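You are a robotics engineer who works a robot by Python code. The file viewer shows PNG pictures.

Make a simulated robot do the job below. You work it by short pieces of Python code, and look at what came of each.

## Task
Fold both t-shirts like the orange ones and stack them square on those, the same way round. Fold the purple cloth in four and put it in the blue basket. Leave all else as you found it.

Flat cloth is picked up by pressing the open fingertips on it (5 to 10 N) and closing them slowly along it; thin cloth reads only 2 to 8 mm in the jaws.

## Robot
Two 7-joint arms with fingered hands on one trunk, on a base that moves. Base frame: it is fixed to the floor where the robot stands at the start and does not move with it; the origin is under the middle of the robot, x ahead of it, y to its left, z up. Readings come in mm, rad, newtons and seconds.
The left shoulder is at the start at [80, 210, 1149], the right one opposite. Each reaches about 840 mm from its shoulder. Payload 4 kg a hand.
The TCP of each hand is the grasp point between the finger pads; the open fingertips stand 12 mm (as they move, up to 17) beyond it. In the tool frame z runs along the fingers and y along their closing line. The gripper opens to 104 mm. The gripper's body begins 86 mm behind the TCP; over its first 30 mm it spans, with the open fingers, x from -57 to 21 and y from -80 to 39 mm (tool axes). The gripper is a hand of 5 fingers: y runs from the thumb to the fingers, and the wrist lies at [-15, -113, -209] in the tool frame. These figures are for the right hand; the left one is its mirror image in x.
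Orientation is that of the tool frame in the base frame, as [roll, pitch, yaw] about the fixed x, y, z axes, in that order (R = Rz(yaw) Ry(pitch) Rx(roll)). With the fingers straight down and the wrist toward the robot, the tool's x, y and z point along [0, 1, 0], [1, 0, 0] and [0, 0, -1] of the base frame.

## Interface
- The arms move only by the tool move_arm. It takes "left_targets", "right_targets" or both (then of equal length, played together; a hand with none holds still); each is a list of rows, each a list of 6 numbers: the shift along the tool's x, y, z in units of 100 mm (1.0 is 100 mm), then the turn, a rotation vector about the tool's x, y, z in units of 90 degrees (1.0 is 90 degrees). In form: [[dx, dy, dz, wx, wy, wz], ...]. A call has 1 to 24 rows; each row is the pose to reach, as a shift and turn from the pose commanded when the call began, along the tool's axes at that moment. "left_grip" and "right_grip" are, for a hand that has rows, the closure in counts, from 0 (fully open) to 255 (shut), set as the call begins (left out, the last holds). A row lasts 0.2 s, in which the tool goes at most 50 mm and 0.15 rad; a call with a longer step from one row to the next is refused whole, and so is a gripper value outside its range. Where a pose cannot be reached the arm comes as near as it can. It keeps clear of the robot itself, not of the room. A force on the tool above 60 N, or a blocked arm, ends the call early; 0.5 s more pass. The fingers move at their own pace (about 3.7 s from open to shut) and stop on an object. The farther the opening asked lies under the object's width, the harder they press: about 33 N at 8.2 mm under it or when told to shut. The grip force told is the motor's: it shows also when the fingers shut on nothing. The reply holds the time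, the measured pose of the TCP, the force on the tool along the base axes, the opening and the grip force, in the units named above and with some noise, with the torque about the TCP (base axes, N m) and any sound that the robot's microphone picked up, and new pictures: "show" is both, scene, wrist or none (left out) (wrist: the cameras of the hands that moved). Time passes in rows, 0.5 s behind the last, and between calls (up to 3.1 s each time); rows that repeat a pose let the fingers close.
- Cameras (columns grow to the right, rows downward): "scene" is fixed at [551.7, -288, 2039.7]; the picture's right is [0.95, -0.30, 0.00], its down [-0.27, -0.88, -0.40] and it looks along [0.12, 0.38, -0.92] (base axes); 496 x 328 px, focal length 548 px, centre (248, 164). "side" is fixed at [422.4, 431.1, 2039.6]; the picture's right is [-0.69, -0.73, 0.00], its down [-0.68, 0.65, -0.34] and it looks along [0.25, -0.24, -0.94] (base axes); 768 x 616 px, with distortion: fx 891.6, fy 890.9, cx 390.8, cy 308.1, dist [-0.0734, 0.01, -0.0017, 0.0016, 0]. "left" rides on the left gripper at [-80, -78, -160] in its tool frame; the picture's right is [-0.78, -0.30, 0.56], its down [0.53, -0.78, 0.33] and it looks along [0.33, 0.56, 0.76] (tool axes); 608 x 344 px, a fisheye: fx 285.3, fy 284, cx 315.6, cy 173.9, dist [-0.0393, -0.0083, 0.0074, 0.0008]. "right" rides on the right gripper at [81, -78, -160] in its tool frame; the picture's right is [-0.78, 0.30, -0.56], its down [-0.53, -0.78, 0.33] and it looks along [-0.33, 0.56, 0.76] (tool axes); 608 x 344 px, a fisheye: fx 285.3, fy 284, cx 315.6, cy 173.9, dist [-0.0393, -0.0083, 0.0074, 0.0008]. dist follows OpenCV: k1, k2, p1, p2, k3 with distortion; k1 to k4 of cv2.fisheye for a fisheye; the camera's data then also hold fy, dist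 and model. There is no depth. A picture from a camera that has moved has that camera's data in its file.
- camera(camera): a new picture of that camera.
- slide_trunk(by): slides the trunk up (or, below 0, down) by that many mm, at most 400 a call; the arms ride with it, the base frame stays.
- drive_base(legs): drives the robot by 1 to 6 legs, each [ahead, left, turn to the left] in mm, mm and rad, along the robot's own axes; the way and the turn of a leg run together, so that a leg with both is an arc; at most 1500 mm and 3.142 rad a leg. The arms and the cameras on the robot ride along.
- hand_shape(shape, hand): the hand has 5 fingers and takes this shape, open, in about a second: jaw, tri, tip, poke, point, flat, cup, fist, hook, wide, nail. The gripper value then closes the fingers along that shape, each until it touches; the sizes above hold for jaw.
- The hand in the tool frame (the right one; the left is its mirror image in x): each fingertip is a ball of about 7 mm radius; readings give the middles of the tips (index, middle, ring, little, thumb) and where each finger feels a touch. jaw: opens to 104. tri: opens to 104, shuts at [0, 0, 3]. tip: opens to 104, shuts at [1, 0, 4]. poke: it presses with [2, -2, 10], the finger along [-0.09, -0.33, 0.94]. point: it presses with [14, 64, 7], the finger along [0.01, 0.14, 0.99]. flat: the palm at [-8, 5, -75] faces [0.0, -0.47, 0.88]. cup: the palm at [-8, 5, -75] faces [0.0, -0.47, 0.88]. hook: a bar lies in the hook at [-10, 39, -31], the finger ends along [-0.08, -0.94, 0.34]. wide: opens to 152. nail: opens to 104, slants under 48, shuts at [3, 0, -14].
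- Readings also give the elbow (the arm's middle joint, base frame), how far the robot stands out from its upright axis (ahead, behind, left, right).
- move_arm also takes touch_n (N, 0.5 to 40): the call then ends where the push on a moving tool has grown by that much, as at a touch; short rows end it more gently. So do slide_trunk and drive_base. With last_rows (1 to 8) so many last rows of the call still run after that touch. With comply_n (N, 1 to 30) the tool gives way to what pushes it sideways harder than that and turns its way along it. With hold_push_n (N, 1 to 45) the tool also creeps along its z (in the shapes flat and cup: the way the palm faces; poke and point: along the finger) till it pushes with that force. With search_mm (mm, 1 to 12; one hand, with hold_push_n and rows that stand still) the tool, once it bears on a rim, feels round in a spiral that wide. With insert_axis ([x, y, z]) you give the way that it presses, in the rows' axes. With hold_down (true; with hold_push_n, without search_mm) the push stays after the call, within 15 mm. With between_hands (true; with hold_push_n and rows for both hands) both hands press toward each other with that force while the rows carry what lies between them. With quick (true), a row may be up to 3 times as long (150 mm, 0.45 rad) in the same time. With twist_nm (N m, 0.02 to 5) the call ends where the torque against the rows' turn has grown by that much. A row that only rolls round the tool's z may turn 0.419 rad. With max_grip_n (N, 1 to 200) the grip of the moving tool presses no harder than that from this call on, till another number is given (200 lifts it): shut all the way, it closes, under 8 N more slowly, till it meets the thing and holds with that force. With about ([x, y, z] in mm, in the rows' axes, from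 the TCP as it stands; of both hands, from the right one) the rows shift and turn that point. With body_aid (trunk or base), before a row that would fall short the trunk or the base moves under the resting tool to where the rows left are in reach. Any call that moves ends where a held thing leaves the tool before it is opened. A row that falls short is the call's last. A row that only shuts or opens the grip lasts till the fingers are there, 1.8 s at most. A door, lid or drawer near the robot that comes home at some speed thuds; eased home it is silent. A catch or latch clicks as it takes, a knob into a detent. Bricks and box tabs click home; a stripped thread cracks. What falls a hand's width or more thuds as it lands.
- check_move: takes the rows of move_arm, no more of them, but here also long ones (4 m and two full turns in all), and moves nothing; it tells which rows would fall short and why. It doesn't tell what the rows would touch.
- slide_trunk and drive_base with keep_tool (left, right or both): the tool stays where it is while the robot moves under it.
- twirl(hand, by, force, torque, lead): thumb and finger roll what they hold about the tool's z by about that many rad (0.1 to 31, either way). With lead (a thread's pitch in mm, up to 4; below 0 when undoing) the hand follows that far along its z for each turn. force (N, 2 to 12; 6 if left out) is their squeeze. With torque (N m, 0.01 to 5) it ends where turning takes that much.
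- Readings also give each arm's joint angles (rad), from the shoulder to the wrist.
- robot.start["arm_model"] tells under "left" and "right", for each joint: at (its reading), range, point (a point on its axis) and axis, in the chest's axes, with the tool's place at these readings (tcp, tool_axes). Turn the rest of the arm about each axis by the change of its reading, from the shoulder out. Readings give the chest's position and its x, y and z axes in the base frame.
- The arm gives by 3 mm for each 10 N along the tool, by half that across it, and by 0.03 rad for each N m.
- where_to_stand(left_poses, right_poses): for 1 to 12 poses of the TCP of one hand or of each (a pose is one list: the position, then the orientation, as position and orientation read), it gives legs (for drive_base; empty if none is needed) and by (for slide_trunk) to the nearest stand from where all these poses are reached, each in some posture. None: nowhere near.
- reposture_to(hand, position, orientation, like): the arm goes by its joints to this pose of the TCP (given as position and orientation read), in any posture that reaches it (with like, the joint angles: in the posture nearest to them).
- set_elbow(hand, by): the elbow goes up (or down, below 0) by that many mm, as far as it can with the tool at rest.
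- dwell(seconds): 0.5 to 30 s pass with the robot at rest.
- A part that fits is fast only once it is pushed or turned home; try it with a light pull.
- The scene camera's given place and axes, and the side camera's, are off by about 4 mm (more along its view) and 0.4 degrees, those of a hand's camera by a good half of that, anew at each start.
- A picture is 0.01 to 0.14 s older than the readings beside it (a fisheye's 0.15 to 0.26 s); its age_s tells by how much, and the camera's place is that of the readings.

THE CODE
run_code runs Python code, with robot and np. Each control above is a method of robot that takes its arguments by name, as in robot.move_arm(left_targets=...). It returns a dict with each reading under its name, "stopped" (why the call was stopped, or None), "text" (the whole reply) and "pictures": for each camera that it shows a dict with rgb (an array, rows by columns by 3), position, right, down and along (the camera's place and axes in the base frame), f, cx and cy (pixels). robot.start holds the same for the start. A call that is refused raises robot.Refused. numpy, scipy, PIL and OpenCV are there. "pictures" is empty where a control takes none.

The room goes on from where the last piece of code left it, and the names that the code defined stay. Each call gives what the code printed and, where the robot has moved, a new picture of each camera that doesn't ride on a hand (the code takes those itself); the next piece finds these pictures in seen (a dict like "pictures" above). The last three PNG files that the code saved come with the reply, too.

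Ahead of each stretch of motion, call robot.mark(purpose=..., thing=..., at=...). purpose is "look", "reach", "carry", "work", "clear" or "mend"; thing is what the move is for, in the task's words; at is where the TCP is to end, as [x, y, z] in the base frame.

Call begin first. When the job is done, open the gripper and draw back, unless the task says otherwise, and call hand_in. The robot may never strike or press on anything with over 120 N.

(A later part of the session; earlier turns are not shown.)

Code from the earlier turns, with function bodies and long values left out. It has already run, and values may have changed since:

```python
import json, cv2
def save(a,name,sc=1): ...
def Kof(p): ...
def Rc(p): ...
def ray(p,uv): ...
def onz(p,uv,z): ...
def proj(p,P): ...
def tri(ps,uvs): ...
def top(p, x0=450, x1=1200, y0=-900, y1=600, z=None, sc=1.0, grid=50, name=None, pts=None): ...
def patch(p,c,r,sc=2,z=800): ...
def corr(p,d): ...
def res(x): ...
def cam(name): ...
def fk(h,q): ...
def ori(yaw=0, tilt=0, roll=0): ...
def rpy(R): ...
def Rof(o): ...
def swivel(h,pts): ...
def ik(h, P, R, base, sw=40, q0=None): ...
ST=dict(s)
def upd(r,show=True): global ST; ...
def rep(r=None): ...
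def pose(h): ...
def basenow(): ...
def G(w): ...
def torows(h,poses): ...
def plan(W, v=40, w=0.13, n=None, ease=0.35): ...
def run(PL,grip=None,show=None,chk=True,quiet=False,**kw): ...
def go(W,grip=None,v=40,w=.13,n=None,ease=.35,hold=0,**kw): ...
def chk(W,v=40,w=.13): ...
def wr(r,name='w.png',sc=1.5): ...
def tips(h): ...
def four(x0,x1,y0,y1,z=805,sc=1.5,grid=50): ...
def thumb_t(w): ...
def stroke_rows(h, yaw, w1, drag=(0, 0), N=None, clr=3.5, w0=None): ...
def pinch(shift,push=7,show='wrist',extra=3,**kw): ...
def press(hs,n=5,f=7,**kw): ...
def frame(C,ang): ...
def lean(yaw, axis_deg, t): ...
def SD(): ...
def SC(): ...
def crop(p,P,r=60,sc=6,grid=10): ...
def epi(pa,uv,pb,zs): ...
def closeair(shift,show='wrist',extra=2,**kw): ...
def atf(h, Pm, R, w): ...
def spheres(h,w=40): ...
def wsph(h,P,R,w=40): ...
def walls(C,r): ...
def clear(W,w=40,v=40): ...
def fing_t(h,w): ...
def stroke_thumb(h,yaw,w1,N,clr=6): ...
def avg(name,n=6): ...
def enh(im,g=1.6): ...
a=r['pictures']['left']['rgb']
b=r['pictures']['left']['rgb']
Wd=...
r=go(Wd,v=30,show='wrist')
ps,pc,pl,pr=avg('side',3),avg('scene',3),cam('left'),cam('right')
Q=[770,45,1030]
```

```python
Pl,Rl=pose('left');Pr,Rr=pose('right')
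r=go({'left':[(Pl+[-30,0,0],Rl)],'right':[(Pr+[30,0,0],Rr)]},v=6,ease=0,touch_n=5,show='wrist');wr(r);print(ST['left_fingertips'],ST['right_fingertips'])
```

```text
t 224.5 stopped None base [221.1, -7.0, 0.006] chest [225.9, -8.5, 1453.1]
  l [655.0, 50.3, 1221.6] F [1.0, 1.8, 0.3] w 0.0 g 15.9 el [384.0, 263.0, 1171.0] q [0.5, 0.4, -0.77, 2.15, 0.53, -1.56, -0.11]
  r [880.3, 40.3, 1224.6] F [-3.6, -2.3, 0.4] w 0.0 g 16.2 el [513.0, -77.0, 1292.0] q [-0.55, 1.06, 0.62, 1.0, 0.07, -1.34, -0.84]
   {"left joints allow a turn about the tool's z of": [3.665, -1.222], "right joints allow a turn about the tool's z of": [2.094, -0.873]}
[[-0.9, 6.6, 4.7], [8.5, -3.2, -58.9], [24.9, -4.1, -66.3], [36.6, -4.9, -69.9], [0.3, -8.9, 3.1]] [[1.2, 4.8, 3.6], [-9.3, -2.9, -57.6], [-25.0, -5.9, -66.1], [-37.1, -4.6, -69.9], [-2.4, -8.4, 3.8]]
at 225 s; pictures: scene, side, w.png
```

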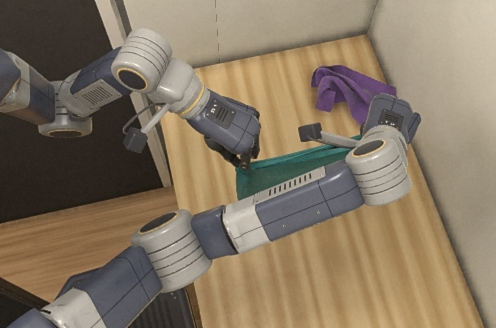

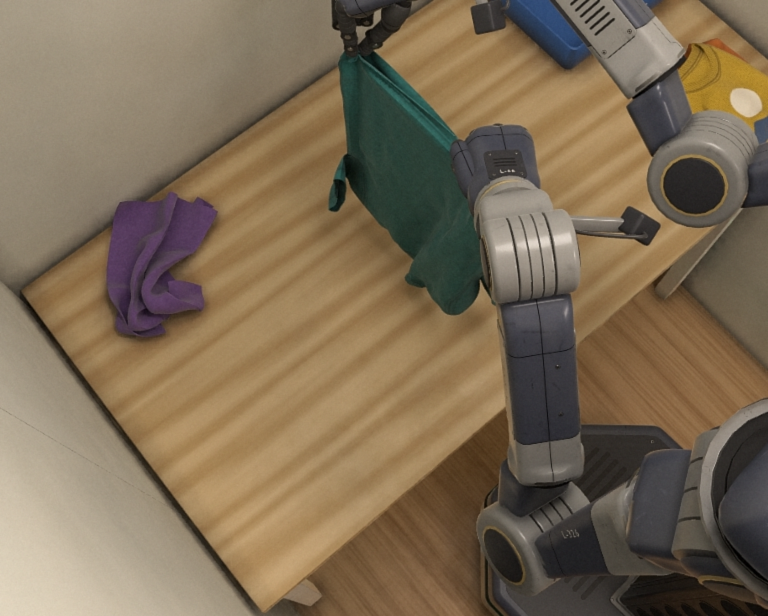

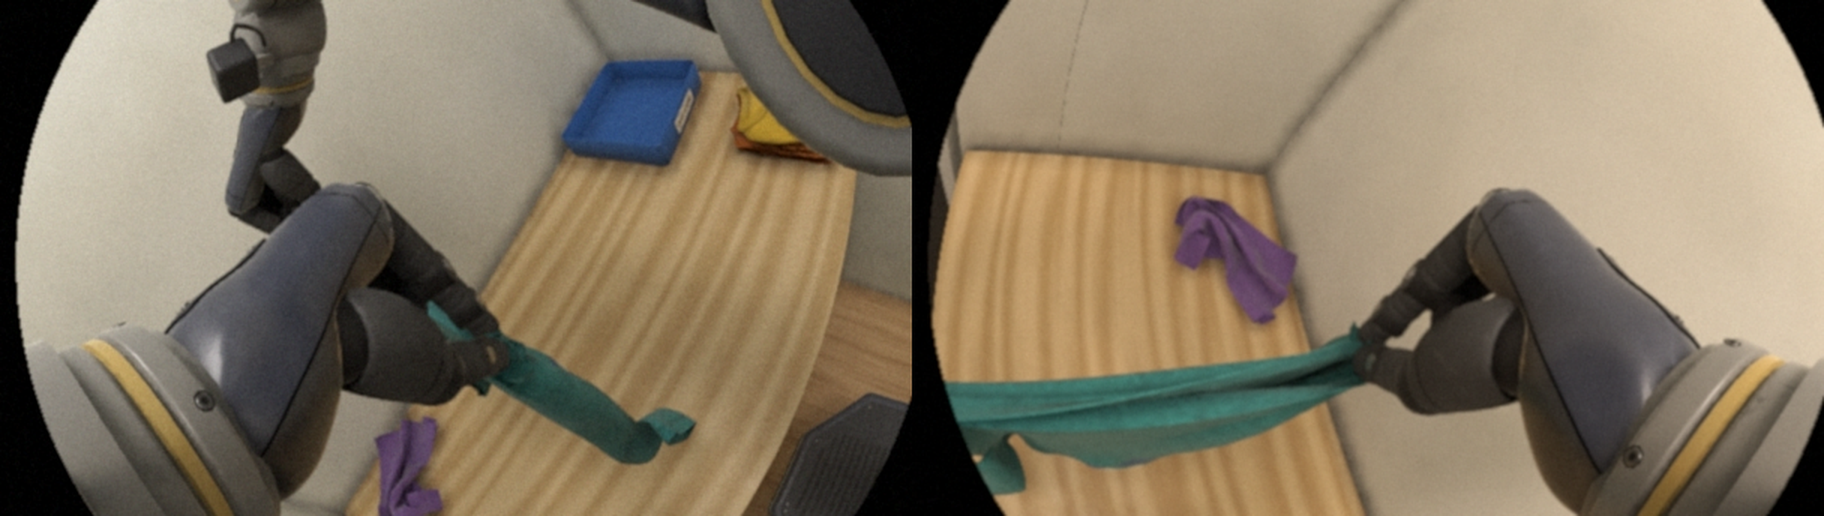

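```python
robot.mark(purpose='work',thing='teal t-shirt: lay flat, back up',at=[778,-250,830])
upd(robot.drive_base(legs=[[40,-75,0]],keep_tool='both'))
Wd={'left':[((668,175,1235),ori(-42,32))],'right':[((890,168,1235),ori(52,32))]}
clear(Wd,10);chk(Wd)
r=go(Wd,v=30)
upd(robot.slide_trunk(by=-215,keep_tool='both'))
ps,pl,pr=SD(),cam('left'),cam('right')
save(enh(np.hstack([pl['rgb'],pr['rgb']]),1.3),'t2.png',1.5)
```

```text
t 227.5 stopped None base [260.1, -84.1, 0.002] chest [265.4, -84.4, 1453.1]
  l [654.8, 49.0, 1221.8] F [0.7, 0.5, 0.4] w 0.0 g 16.1 el [373.0, 171.0, 1158.0] q [0.76, 0.24, -0.64, 2.29, 0.7, -1.71, -0.39]
  r [879.7, 38.7, 1225.1] F [-0.7, 0.0, 0.4] w 0.0 g 16.1 el [521.0, -127.0, 1279.0] q [-0.71, 1.01, 0.57, 1.08, 0.02, -1.28, -0.68]
hand-hand [71, 74, 71, 70] walls b/l/r [195. 166. 531.]
4 every row is in reach
left fingertips at the last pose, as now bent (base frame): [[673.0, 168.0, 1234.0], [649.0, 203.0, 1283.0], [656.0, 218.0, 1289.0], [662.0, 229.0, 1292.0], [664.0, 177.0, 1227.0]]
right fingertips at the last pose, as now bent (base frame): [[889.0, 172.0, 1233.0], [876.0, 136.0, 1283.0], [885.0, 122.0, 1288.0], [893.0, 112.0, 1292.0], [891.0, 163.0, 1229.0]]
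t 230.2 stopped None base [260.0, -84.0, 0.002] chest [265.5, -83.9, 1453.1]
  l [668.0, 175.0, 1235.1] F [0.4, 0.6, 0.2] w 0.0 g 16.4 el [356.0, 167.0, 1156.0] q [1.1, 0.21, -0.29, 2.02, 1.31, -1.73, -0.94]
  r [889.6, 168.0, 1234.9] F [-1.2, 0.1, -0.1] w 0.0 g 16.0 el [499.0, -109.0, 1276.0] q [-0.83, 1.0, 0.57, 0.88, 0.25, -0.76, -0.78]
   {"left joints allow a turn about the tool's z of": [2.967, -1.92], "right joints allow a turn about the tool's z of": [1.745, -0.873]}
t 233.9 stopped None base [260.0, -84.1, 0.002] chest [265.4, -83.6, 1240.1]
  l [668.1, 175.0, 1235.9] F [-0.8, 1.9, 0.1] w 0.0 g 16.2 el [463.0, 331.0, 1060.0] q [1.02, 0.99, -0.2, 2.0, 1.61, -1.77, -0.18]
  r [890.0, 168.3, 1236.4] F [0.2, 0.8, 0.3] w 0.0 g 3.1 el [539.0, -77.0, 1176.0] q [-0.8, 1.41, 0.51, 0.86, -0.02, -1.09, -0.53]
at 235 s; pictures: scene, side, t2.png
```

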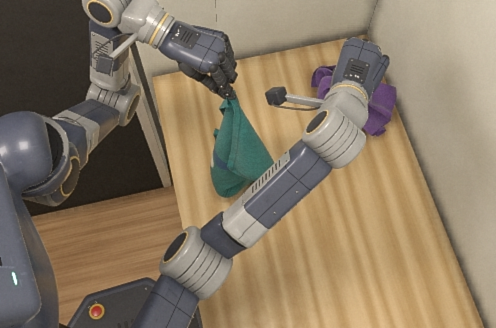

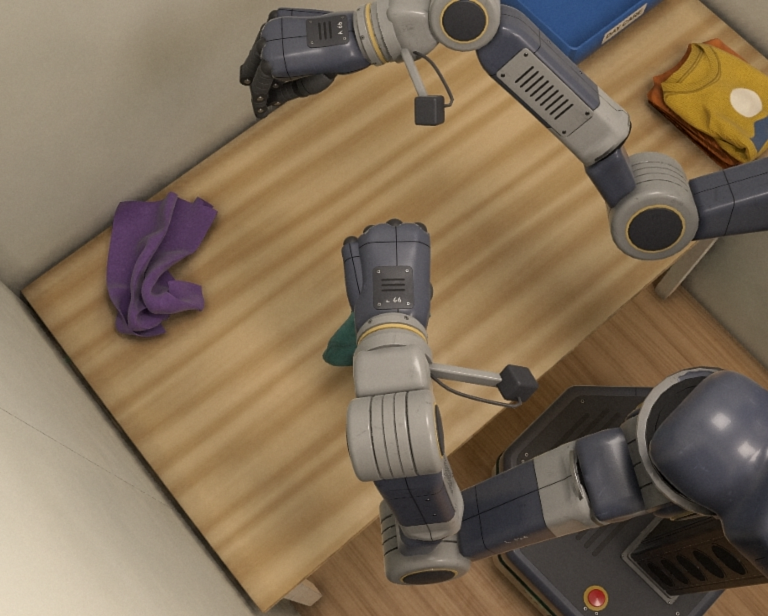

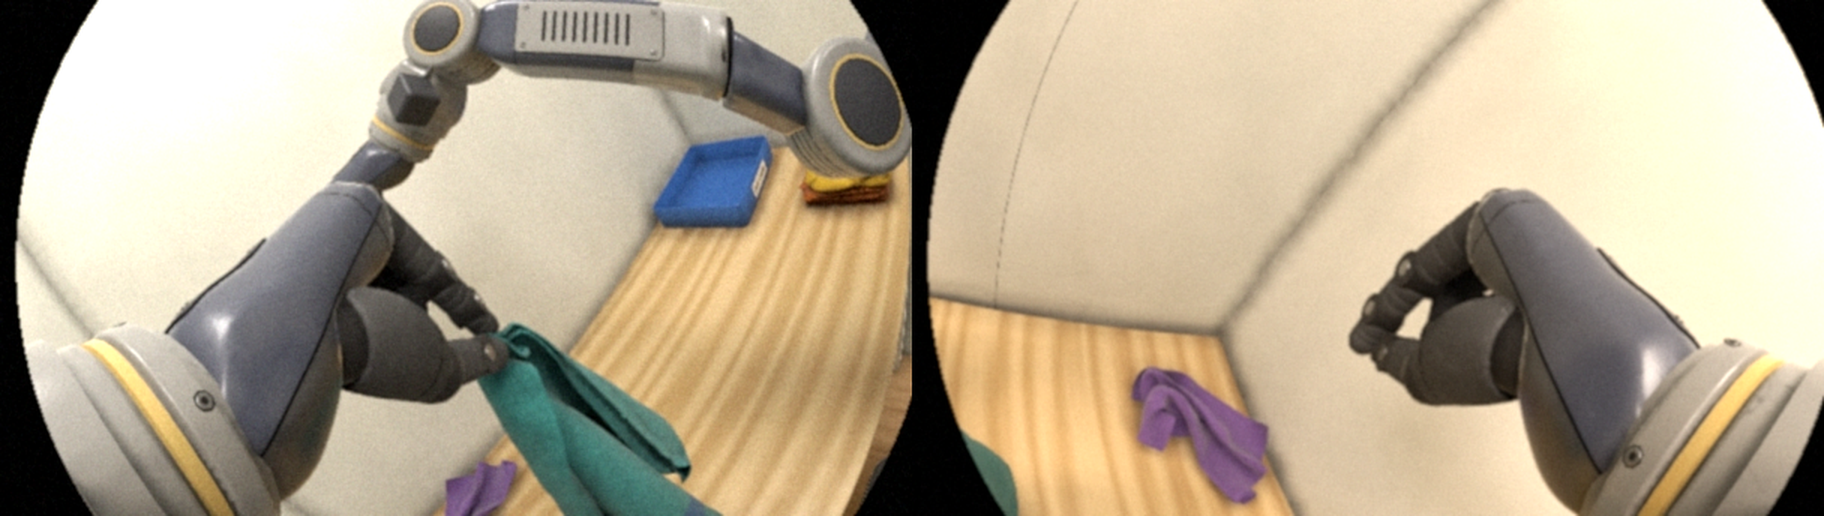

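```python
print(ST['left_fingertips'],ST['right_fingertips'])
pl,pc=avg('left',3),avg('scene',3)
P,R=pose('left')
for z in (1100,1050,1000,975,950):
    X=onz(pl,(459,316),z)[0];print(X.round(0),np.linalg.norm(X-P).round(0),proj(pc,X).round(0),proj(ps,X).round(0),proj(pr,X).round(0))
save(enh(np.hstack([cv2.resize(pl['rgb'][194:344,300:500],None,fx=4,fy=4,interpolation=cv2.INTER_CUBIC),crop(pc,[700,150,1050],60,5)]),1.5),'t1.png')
```

```text
[[-1.0, 7.1, 5.2], [8.5, -3.2, -58.9], [24.9, -4.1, -66.3], [36.6, -4.9, -69.9], [0.2, -7.8, 3.5]] [[6.5, -1.4, 0.8], [-9.2, -3.0, -53.3], [-24.3, -7.0, -61.0], [-36.3, -6.4, -66.2], [-6.3, 1.3, 1.1]]
[ 612.  163. 1100.] 148.0 [[203. 143.]] [[442. 325.]] [[-78. 331.]]
[ 636.  152. 1050.] 190.0 [[218. 156.]] [[432. 319.]] [[-25. 363.]]
[ 660.  141. 1000.] 239.0 [[232. 167.]] [[423. 313.]] [[ 16. 383.]]
[672. 135. 975.] 264.0 [[238. 173.]] [[419. 310.]] [[ 33. 391.]]
[684. 130. 950.] 290.0 [[244. 178.]] [[415. 308.]] [[ 48. 397.]]
at 237 s; pictures: t1.png
```

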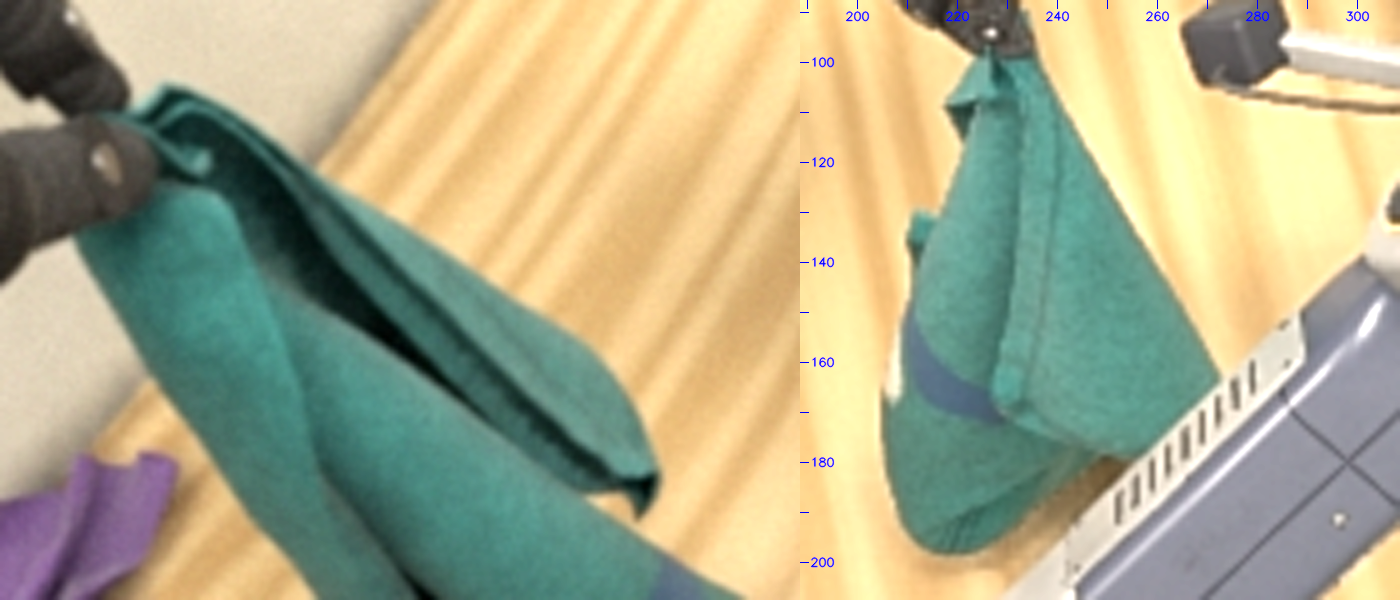

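```python
print('tip',tri([pl,pc],[(459.5,323),(228.5,169)]))
print('corner',tri([pl,pc],[(463,312),(230,162)]))
for uv in [(464,313),(440,299),(410,274),(380,247),(448,280),(420,262)]:
    print(uv,[(z,onz(pl,uv,z)[0][:2].round(0).tolist(),proj(pc,onz(pl,uv,z))[0].round(0).tolist()) for z in (1150,1100,1050,1000,950)])
for uv in [(272,163),(255,179),(240,173),(212,165),(208,180),(218,197)]:
    print('sc',uv,[(z,onz(pc,uv,z)[0][:2].round(0).tolist(),proj(pl,onz(pc,uv,z))[0].round(0).tolist()) for z in (1050,1000,950,900)])
```

```text
tip (array([655.844, 145.532, 988.928]), [3.004499428894902, 3.004499428895112])
corner (array([ 652.897,  141.485, 1020.485]), [5.393349395318249, 5.393349395318126])
(464, 313) [(1150, [585.0, 172.0], [186.0, 131.0]), (1100, [608.0, 159.0], [202.0, 145.0]), (1050, [632.0, 147.0], [217.0, 158.0]), (1000, [655.0, 135.0], [230.0, 170.0]), (950, [679.0, 123.0], [243.0, 181.0])]
(440, 299) [(1150, [609.0, 168.0], [199.0, 130.0]), (1100, [640.0, 154.0], [219.0, 143.0]), (1050, [670.0, 141.0], [236.0, 156.0]), (1000, [700.0, 128.0], [252.0, 168.0]), (950, [730.0, 115.0], [267.0, 178.0])]
(410, 274) [(1150, [649.0, 156.0], [222.0, 129.0]), (1100, [690.0, 140.0], [246.0, 143.0]), (1050, [731.0, 124.0], [268.0, 155.0]), (1000, [772.0, 107.0], [288.0, 167.0]), (950, [813.0, 91.0], [307.0, 178.0])]
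(380, 247) [(1150, [700.0, 140.0], [251.0, 129.0]), (1100, [755.0, 120.0], [282.0, 143.0]), (1050, [810.0, 99.0], [310.0, 156.0]), (1000, [865.0, 78.0], [336.0, 167.0]), (950, [921.0, 57.0], [359.0, 178.0])]
(448, 280) [(1150, [612.0, 152.0], [203.0, 137.0]), (1100, [643.0, 134.0], [223.0, 152.0]), (1050, [674.0, 116.0], [242.0, 166.0]), (1000, [704.0, 99.0], [259.0, 180.0]), (950, [735.0, 81.0], [274.0, 192.0])]
(420, 262) [(1150, [646.0, 144.0], [222.0, 136.0]), (1100, [686.0, 124.0], [247.0, 151.0]), (1050, [727.0, 104.0], [269.0, 165.0]), (1000, [767.0, 84.0], [290.0, 178.0]), (950, [808.0, 64.0], [309.0, 190.0])]
sc (272, 163) [(1050, [733.0, 106.0], [416.0, 262.0]), (1000, [742.0, 126.0], [418.0, 289.0]), (950, [751.0, 146.0], [419.0, 312.0]), (900, [761.0, 165.0], [420.0, 330.0])]
sc (255, 179) [(1050, [691.0, 83.0], [449.0, 254.0]), (1000, [698.0, 102.0], [451.0, 283.0]), (950, [705.0, 121.0], [451.0, 307.0]), (900, [712.0, 139.0], [451.0, 326.0])]
sc (240, 173) [(1050, [667.0, 104.0], [458.0, 272.0]), (1000, [672.0, 124.0], [458.0, 302.0]), (950, [678.0, 143.0], [457.0, 325.0]), (900, [684.0, 163.0], [456.0, 345.0])]
sc (212, 165) [(1050, [619.0, 136.0], [479.0, 307.0]), (1000, [622.0, 158.0], [476.0, 337.0]), (950, [625.0, 179.0], [473.0, 360.0]), (900, [629.0, 201.0], [471.0, 378.0])]
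sc (208, 180) [(1050, [603.0, 108.0], [503.0, 287.0]), (1000, [605.0, 128.0], [500.0, 318.0]), (950, [608.0, 148.0], [496.0, 343.0]), (900, [610.0, 168.0], [492.0, 362.0])]
sc (218, 197) [(1050, [612.0, 68.0], [509.0, 254.0]), (1000, [615.0, 86.0], [508.0, 286.0]), (950, [618.0, 105.0], [505.0, 312.0]), (900, [621.0, 123.0], [502.0, 333.0])]
at 237 s; pictures: none, as the robot has not moved
```

```python
pS=avg('side',4);pC=avg('scene',4);pL=avg('left',4);pR=avg('right',4)
save(pS['rgb'],'a.png',1.5);save(pC['rgb'],'b.png',2.2);save(np.vstack([pL['rgb'],pR['rgb']]),'c.png',1.6)
print(pose('left'),tips('left').round(0),ST['left_fingertips'])
print(pose('right'),tips('right').round(0))
print({k:v for k,v in ST.items() if k not in('pictures','text')})
```

```text
(array([ 668.1,  175. , 1235.9]), array([[ 0.669,  0.63 ,  0.394],
       [ 0.743, -0.567, -0.355],
       [ 0.   ,  0.53 , -0.848]])) [[ 674.  168. 1235.]
 [ 649.  204. 1284.]
 [ 656.  219. 1290.]
 [ 662.  230. 1293.]
 [ 665.  178. 1229.]] [[-1.0, 7.1, 5.2], [8.5, -3.2, -58.9], [24.9, -4.1, -66.3], [36.6, -4.9, -69.9], [0.2, -7.8, 3.5]]
(array([ 890. ,  168.3, 1236.4]), array([[-0.787,  0.522,  0.328],
       [ 0.617,  0.667,  0.419],
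       [ 0.   ,  0.532, -0.847]])) [[ 884.  172. 1235.]
 [ 878.  138. 1280.]
 [ 885.  123. 1284.]
 [ 894.  114. 1289.]
 [ 896.  166. 1236.]]
{'stopped': None, 'time_s': 233.9, 'left_position': [668.1, 175.0, 1235.9], 'left_orientation': [2.583, 0.0, 0.838], 'left_contact_force': [-0.8, 1.9, 0.1], 'left_torque': [-0.01, 0.09, -0.05], 'left_gripper_width': 0.0, 'left_grasp_force': 16.2, 'left_shape': 'tip', 'left_fingertips': [[-1.0, 7.1, 5.2], [8.5, -3.2, -58.9], [24.9, -4.1, -66.3], [36.6, -4.9, -69.9], [0.2, -7.8, 3.5]], 'left_joint angles': [1.018, 0.991, -0.204, 2.0, 1.606, -1.773, -0.178], 'left_elbow': [463.0, 331.0, 1060.0], 'right_position': [890.0, 168.3, 1236.4], 'right_orientation': [2.581, 0.0, 2.477], 'right_contact_force': [0.2, 0.8, 0.3], 'right_torque': [-0.13, 0.0, -0.12], 'right_gripper_width': 0.0, 'right_grasp_force': 3.1, 'right_shape': 'tip', 'right_fingertips': [[6.5, -1.4, 0.8], [-9.2, -3.0, -53.3], [-24.3, -7.0, -61.0], [-36.3, -6.4, -66.2], [-6.3, 1.3, 1.1]], 'right_joint angles': [-0.801, 1.414, 0.513, 0.86, -0.021, -1.087, -0.527], 'right_elbow': [539.0, -77.0, 1176.0], 'trunk travel left (down, up)': [-613.0, 227.0], 'robot x, y, heading': [260.0, -84.1, 0.002], 'stands out': [670.0, 270.0, 490.0, 300.0], 'chest position': [265.4, -83.6, 1240.1], 'chest axes': [[1.0, 0.0036, -0.0027], [-0.0036, 1.0, -0.0019], [0.0027, 0.0019, 1.0]], 'arm_model': {'left': {'at': [1.16256, 0.9074, -1.03062, 2.08078, 0.78051, -1.70693, 0.41103], 'range': [[-1.8675, 1.8675], [-1.15192, 2.16421], [-2.56563, 2.56563], [0.03491, 2.56563], [-2.86234, 2.86234], [-2.00713, 2.00713], [-3.00197, 3.00197]], 'point': [[77.4, 208.3, 70.6], [77.5, 208.4, 0.6], [105.8, 273.5, -54.7], [153.5, 426.6, -191.8], [200.9, 376.3, -122.2], [332.0, 295.2, 11.4], [374.2, 295.3, -44.4]],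 'axis': [[-0.0021, -0.0014, 1.0], [0.9178, -0.3971, 0.0014], [-0.3142, -0.724, 0.6141], [0.2637, -0.6879, -0.6762], [-0.6426, 0.3975, -0.655], [-0.3188, -0.9161, -0.2431], [-0.6031, -0.0019, 0.7977]], 'slides': [False, False, False, False, False, False, False], 'tcp': [445.8, 280.7, -197.6], 'tool_axes': [[0.0001, 1.0, 0.0024], [1.0, -0.0001, 0.0016], [0.0016, 0.0024, -1.0]]}, 'right': {'at': [-1.14686, 1.27235, 0.93218, 1.90084, -1.0938, -1.69751, -0.46269], 'range': [[-1.8675, 1.8675], [-1.15192, 2.16421], [-2.56563, 2.56563], [0.03491, 2.56563], [-2.86234, 2.86234], [-2.00713, 2.00713], [-3.00197, 3.00197]], 'point': [[77.4, -211.7, 70.0], [77.5, -211.6, 0.0], [113.0, -133.2, -26.3], [179.6, 53.3, -99.0], [227.6, -4.8, -36.3], [356.5, -95.5, 93.3], [398.7, -95.4, 37.4]], 'axis': [[0.0021, 0.0014, -1.0], [0.9115, -0.4113, 0.0014], [0.3938, 0.8716, -0.2919], [0.4478, -0.4593, -0.7671], [0.6317, -0.4446, 0.635], [-0.3565, -0.894, -0.2714], [0.6031, 0.0017, -0.7977]], 'slides': [False, False, False, False, False, False, False], 'tcp': [470.3, -80.0, -115.7], 'tool_axes': [[0.0005, 1.0, 0.0025], [1.0, -0.0005, 0.0016], [0.0016, 0.0025, -1.0]]}}, "left joints allow a turn about the tool's z of": [2.967, -1.92], "right joints allow a turn about the tool's z of": [1.745, -0.873], 'left_mean force': [-1.09, 1.08, 6.91], 'right_mean force': [-1.33, -0.07, 0.43], 'right_touch': [None, None, None, None, [4.3, -25.6, 9.0]], 'stopped in row 8 (right hand)': "the force on the tool changed by as much as was asked; the commanded pose now lies on the row's line, as far along as the tool got"}
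at 237 s; pictures: a.png, b.png, c.png
```

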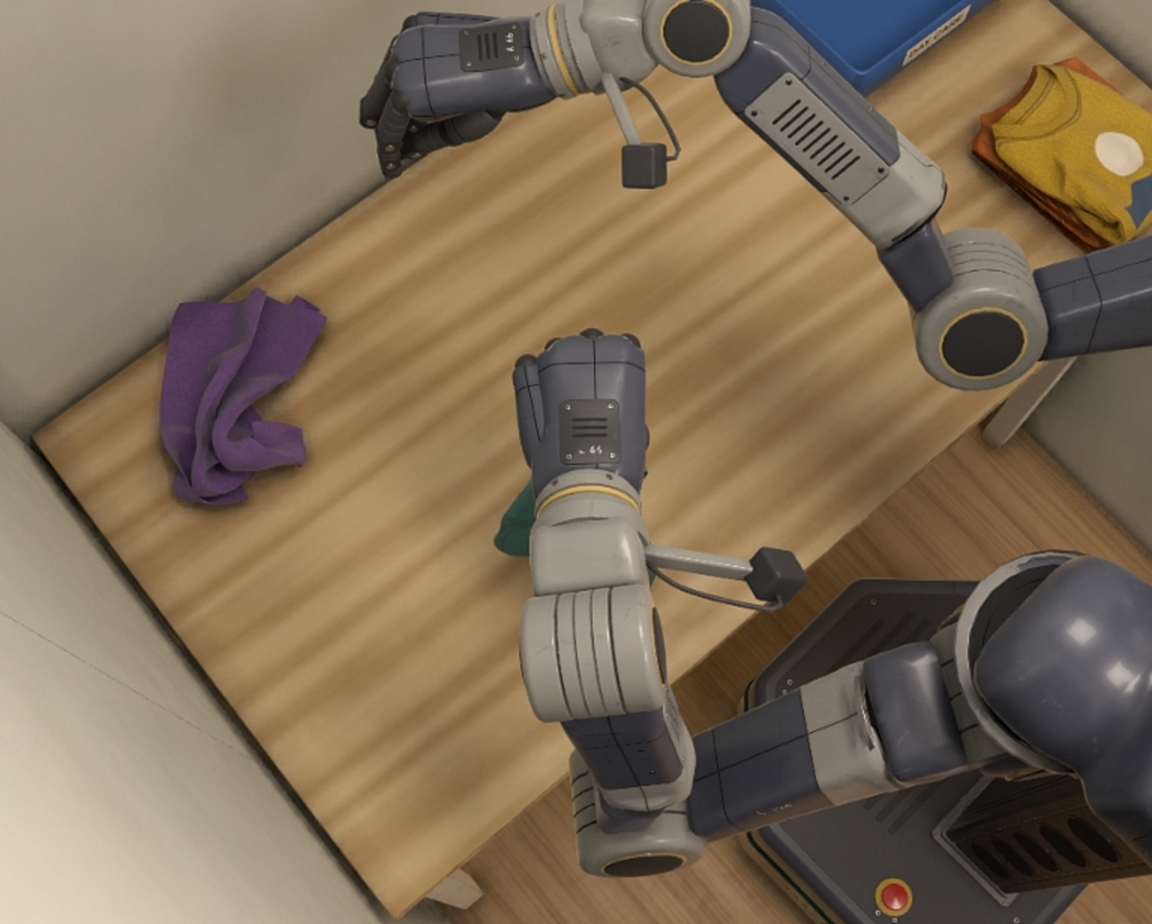

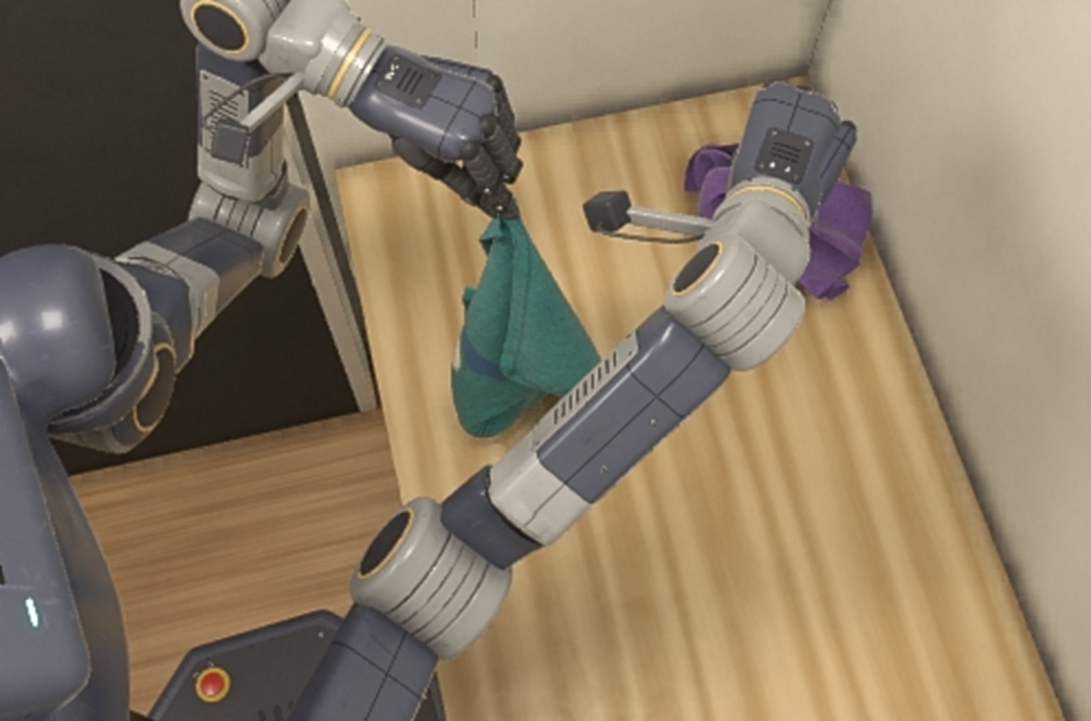

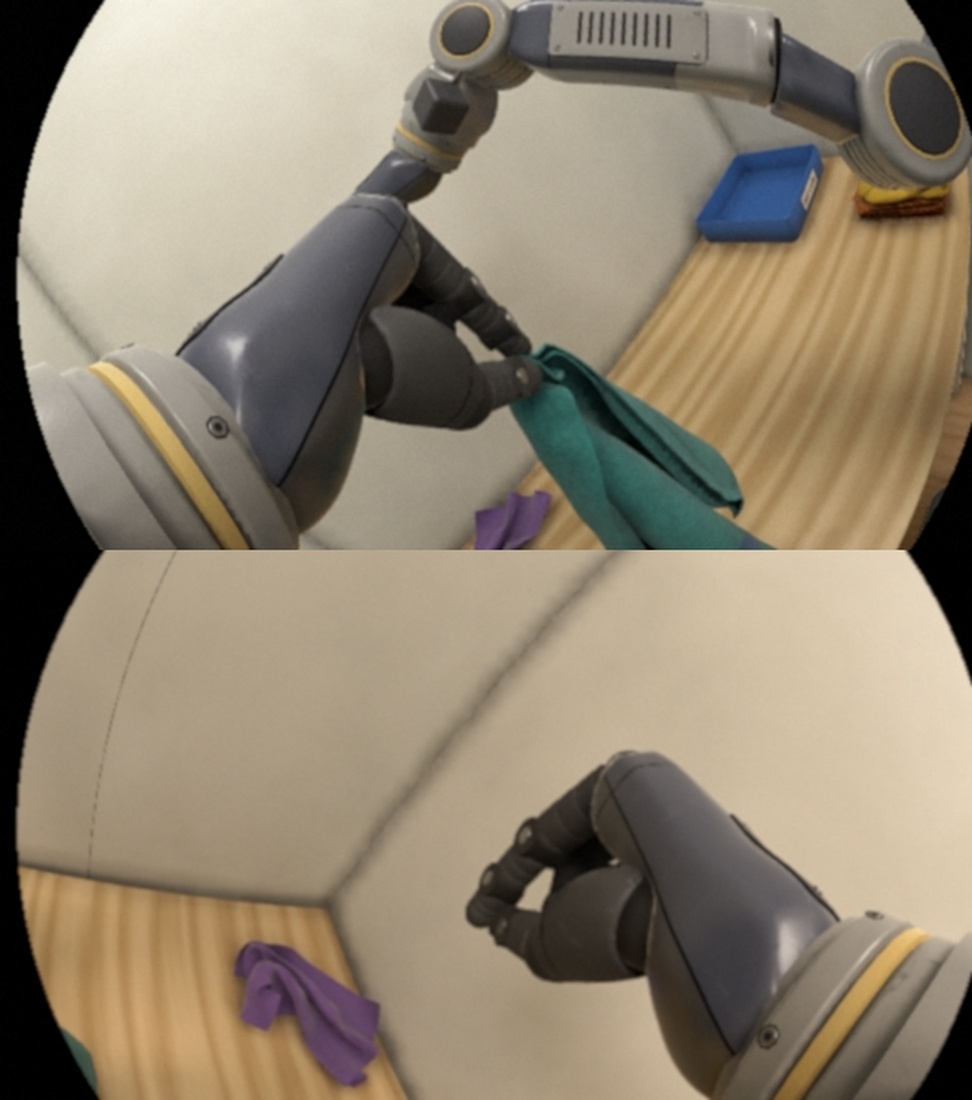

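```python
pC=avg('scene',8);pL=avg('left',8)
save(enh(crop(pC,(660,142,1040),r=65,sc=8),1.3),'a.png')
save(enh(crop(pL,(660,142,1040),r=90,sc=6),1.5),'b.png')
print(pL['position'],pC['position'])
for P in [(655,142,1000),(655,142,1015),(733,106,1050),(700,100,1000),(615,145,1000)]:
    print(P,proj(pC,P).round(0),proj(pL,P).round(0))
```

```text
[ 500.9  215.4 1329.8] [ 553.003 -289.844 2041.95 ]
(655, 142, 1000) [[229. 167.]] [[461. 318.]]
(655, 142, 1015) [[229. 165.]] [[458. 314.]]
(733, 106, 1050) [[272. 163.]] [[416. 262.]]
(700, 100, 1000) [[256. 180.]] [[450. 282.]]
(615, 145, 1000) [[210. 171.]] [[486. 329.]]
at 237 s; pictures: a.png, b.png
```

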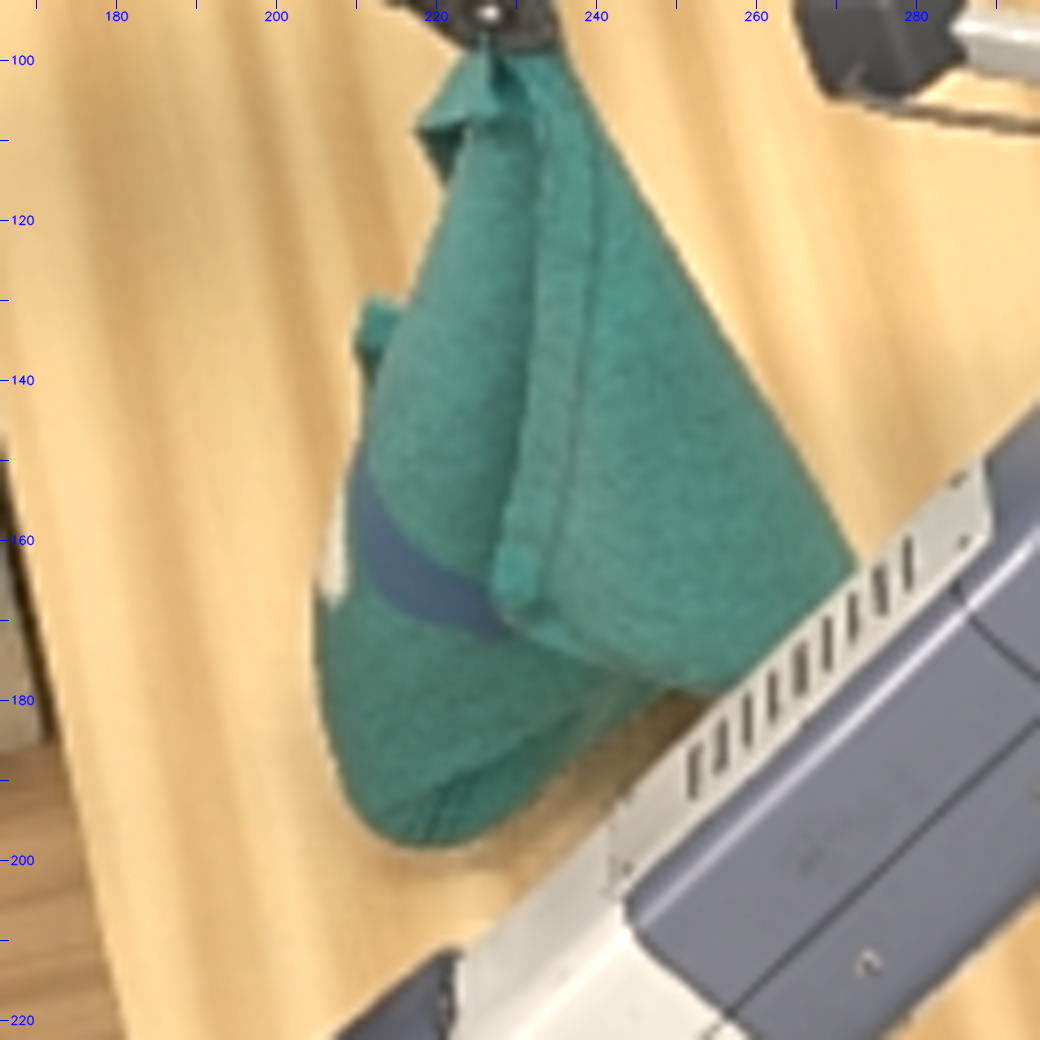

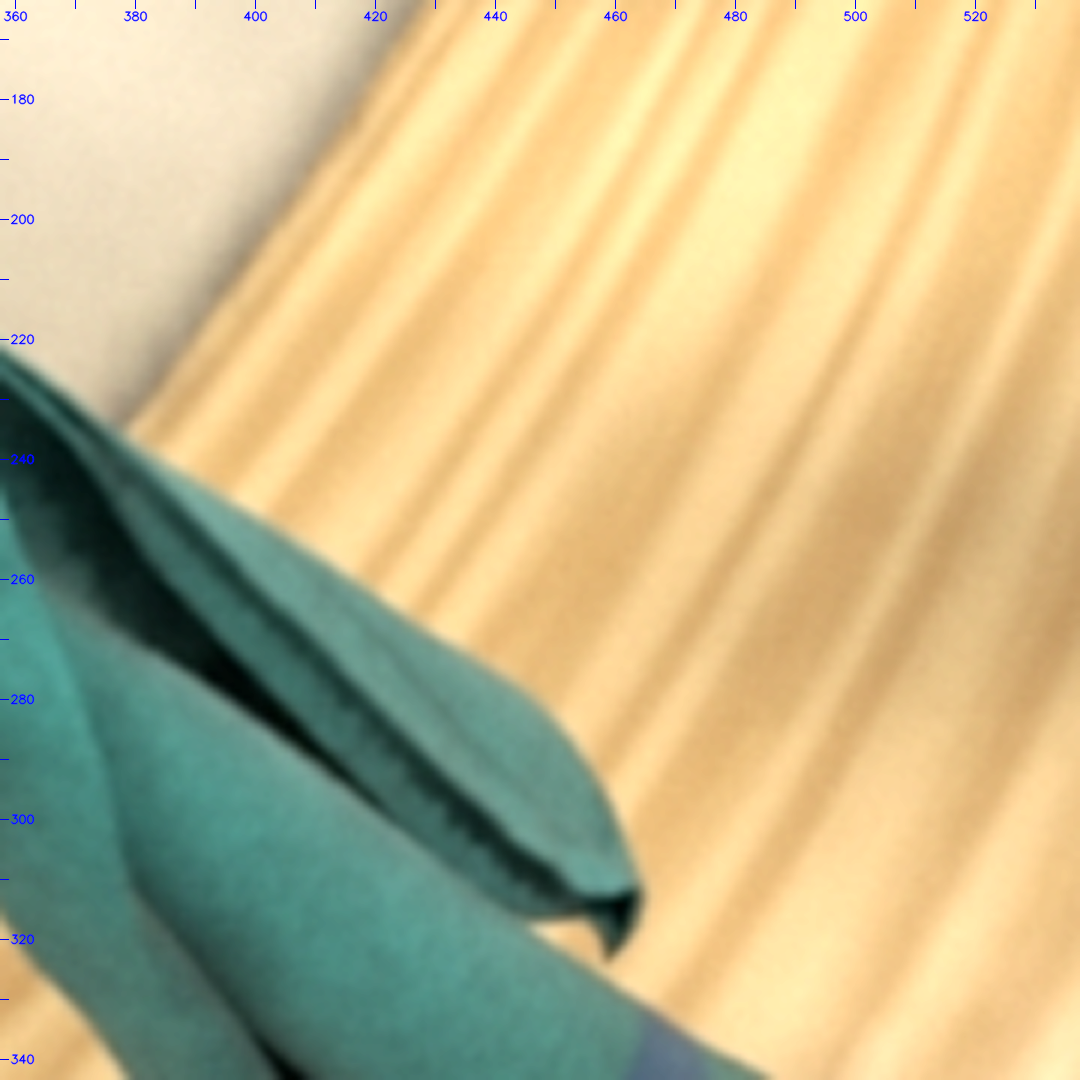

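```python
Lt=(np.array([695,150,1260.]),ori(0,32))
Rg=ori(-42,0,58)
Pg=np.array([715,122,1034.])
Pp=Pg-75*Rg[:,2]
print(Rg.round(2),Pp.round(0),'cam',(Pp+Rg@np.array([81,-78,-160])).round(0),'wrist',(Pp+Rg@np.array([-15,-113,-209])).round(0))
W={'left':[(np.array([680,165,1255.]),ori(-30,32)),(np.array([692,153,1260.]),ori(-8,32)),Lt],
   'right':[(np.array([860,50,1200.]),ori(25,25,15)),(np.array([740,10,1120.]),ori(-20,10,42)),(Pp,Rg)]}
chk(W);clear(W,36)
print(robot.check_move(right_targets=torows('right',[(Pp,Rg),(Pg,Rg)]))['text'])
b=basenow();print(b)
for sw in (0,20,40,60):
    q,e,el,s=ik('right',Pg,Rg,b,sw,q0=np.array(ST['right_joint angles']));print(sw,q.round(2),round(e,1),el.round(0),round(s))
    q,e,el,s=ik('left',*Lt,b,sw,q0=np.array(ST['left_joint angles']));print('  L',q.round(2),round(e,1),el.round(0),round(s))
```

```text
[[ 0.35  0.74  0.57]
 [ 0.39 -0.67  0.63]
 [ 0.85  0.   -0.53]] [ 672.   75. 1074.] cam [ 552.   58. 1227.] wrist [ 465.   13. 1172.]
14 every row is in reach
left fingertips at the last pose, as now bent (base frame): [[703.0, 148.0, 1258.0], [661.0, 158.0, 1307.0], [656.0, 174.0, 1313.0], [653.0, 186.0, 1316.0], [690.0, 149.0, 1251.0]]
right fingertips at the last pose, as now bent (base frame): [[674.0, 78.0, 1077.0], [637.0, 39.0, 1093.0], [624.0, 30.0, 1083.0], [617.0, 22.0, 1076.0], [672.0, 71.0, 1067.0]]
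hand-hand [69, 82, 94, 98, 100, 103, 109, 118, 113, 99, 88, 78, 76, 79] walls b/l/r [196. 175. 494.]
every row is in reach
right fingertips at the last pose, as now bent (base frame): [[716.0, 126.0, 1037.0], [679.0, 86.0, 1053.0], [666.0, 78.0, 1044.0], [659.0, 70.0, 1036.0], [714.0, 119.0, 1027.0]]
(260.0, -84.1, 0.002, 1240.1)
0 [-1.13  0.54  0.    1.52 -0.91 -1.35  2.09] 0.0 [ 397. -170.  973.] 0
  L [ 0.76  1.23 -0.41  2.3   0.77 -1.98  0.57] 0.1 [ 532.  322. 1124.] 30
20 [-0.8   0.58 -0.47  1.52 -0.74 -1.48  2.21] 0.0 [ 450. -193.  980.] 15
  L [ 0.76  1.23 -0.41  2.3   0.77 -1.98  0.57] 0.0 [ 532.  322. 1124.] 30
40 [-0.67  0.63 -0.67  1.52 -0.65 -1.54  2.28] 0.0 [ 476. -203.  990.] 23
  L [ 0.91  1.31 -0.53  2.3   0.88 -1.86  0.69] 0.0 [ 503.  357. 1146.] 40
60 [-0.59  0.67 -0.79  1.52 -0.59 -1.57  2.33] 0.2 [ 492. -208.  997.] 27
  L [ 1.18  1.49 -0.71  2.3   1.05 -1.59  0.87] 0.0 [ 439.  405. 1203.] 60
at 237 s; pictures: scene, side
```

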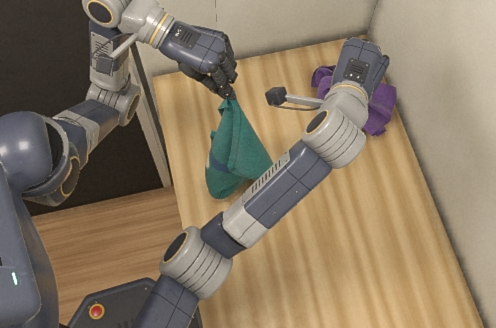

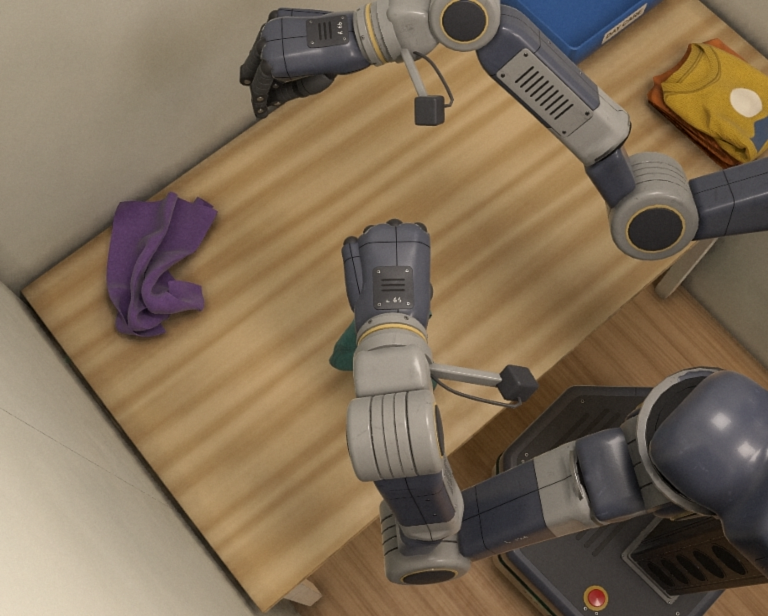

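```python
Lt=(np.array([700,150,1260.]),ori(-3,38))
W={'left':[(np.array([680,165,1255.]),ori(-30,34)),(np.array([695,153,1260.]),ori(-10,37)),Lt],
   'right':[(np.array([860,40,1200.]),ori(25,25,15)),(np.array([740,0,1120.]),ori(-20,10,42)),(Pp+[0,-8,0],Rg)]}
robot.mark(purpose='mend',thing='free hem corner of the teal t-shirt',at=(Pp+[0,-8,0]).tolist())
upd(robot.hand_shape(shape='jaw',hand='right'))
r=go(W,grip={'right':36},v=35,max_grip_n=16)
print(ST['left_fingertips'],ST['right_gripper_width'])
pL=avg('left',4);pR=avg('right',4);pC=avg('scene',6)
save(np.vstack([enh(pL['rgb'],1.3),enh(pR['rgb'],1.3)]),'c.png',1.7)
save(enh(crop(pC,(700,130,1060),r=65,sc=8),1.3),'a.png')
```

```text
t 238.3 stopped None base [260.0, -84.1, 0.002] chest [265.4, -83.6, 1240.2]
  l [668.0, 174.8, 1235.2] F [-0.8, 1.9, 0.2] w 0.0 g 15.8 el [463.0, 331.0, 1059.0] q [1.02, 0.99, -0.21, 2.0, 1.6, -1.77, -0.18]
  r [890.0, 168.3, 1235.4] F [0.3, 0.8, 0.2] w 94.0 g 0.1 el [539.0, -77.0, 1176.0] q [-0.8, 1.41, 0.51, 0.86, -0.02, -1.09, -0.53]
t 242.5 stopped None base [260.0, -84.1, 0.002] chest [264.1, -84.2, 1237.8]
  l [700.0, 149.9, 1259.8] F [-0.5, 1.1, 1.1] w 0.0 g 16.2 el [502.0, 341.0, 1106.0] q [0.9, 1.18, -0.46, 2.37, 0.82, -1.78, 0.56]
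  r [671.7, 66.3, 1074.2] F [-0.4, -0.5, 0.9] w 36.0 g 0.0 el [321.0, -166.0, 967.0] q [-1.66, 0.51, 0.58, 1.86, -1.08, -1.35, 1.81]
   {"left joints allow a turn about the tool's z of": [2.443, -0.349], "right joints allow a turn about the tool's z of": [2.269, -1.222]}
[[-1.0, 7.1, 5.2], [8.5, -3.2, -58.9], [24.9, -4.1, -66.3], [36.6, -4.9, -69.9], [1.0, -8.0, 4.2]] 36.0
at 243 s; pictures: scene, side, c.png, a.png
```

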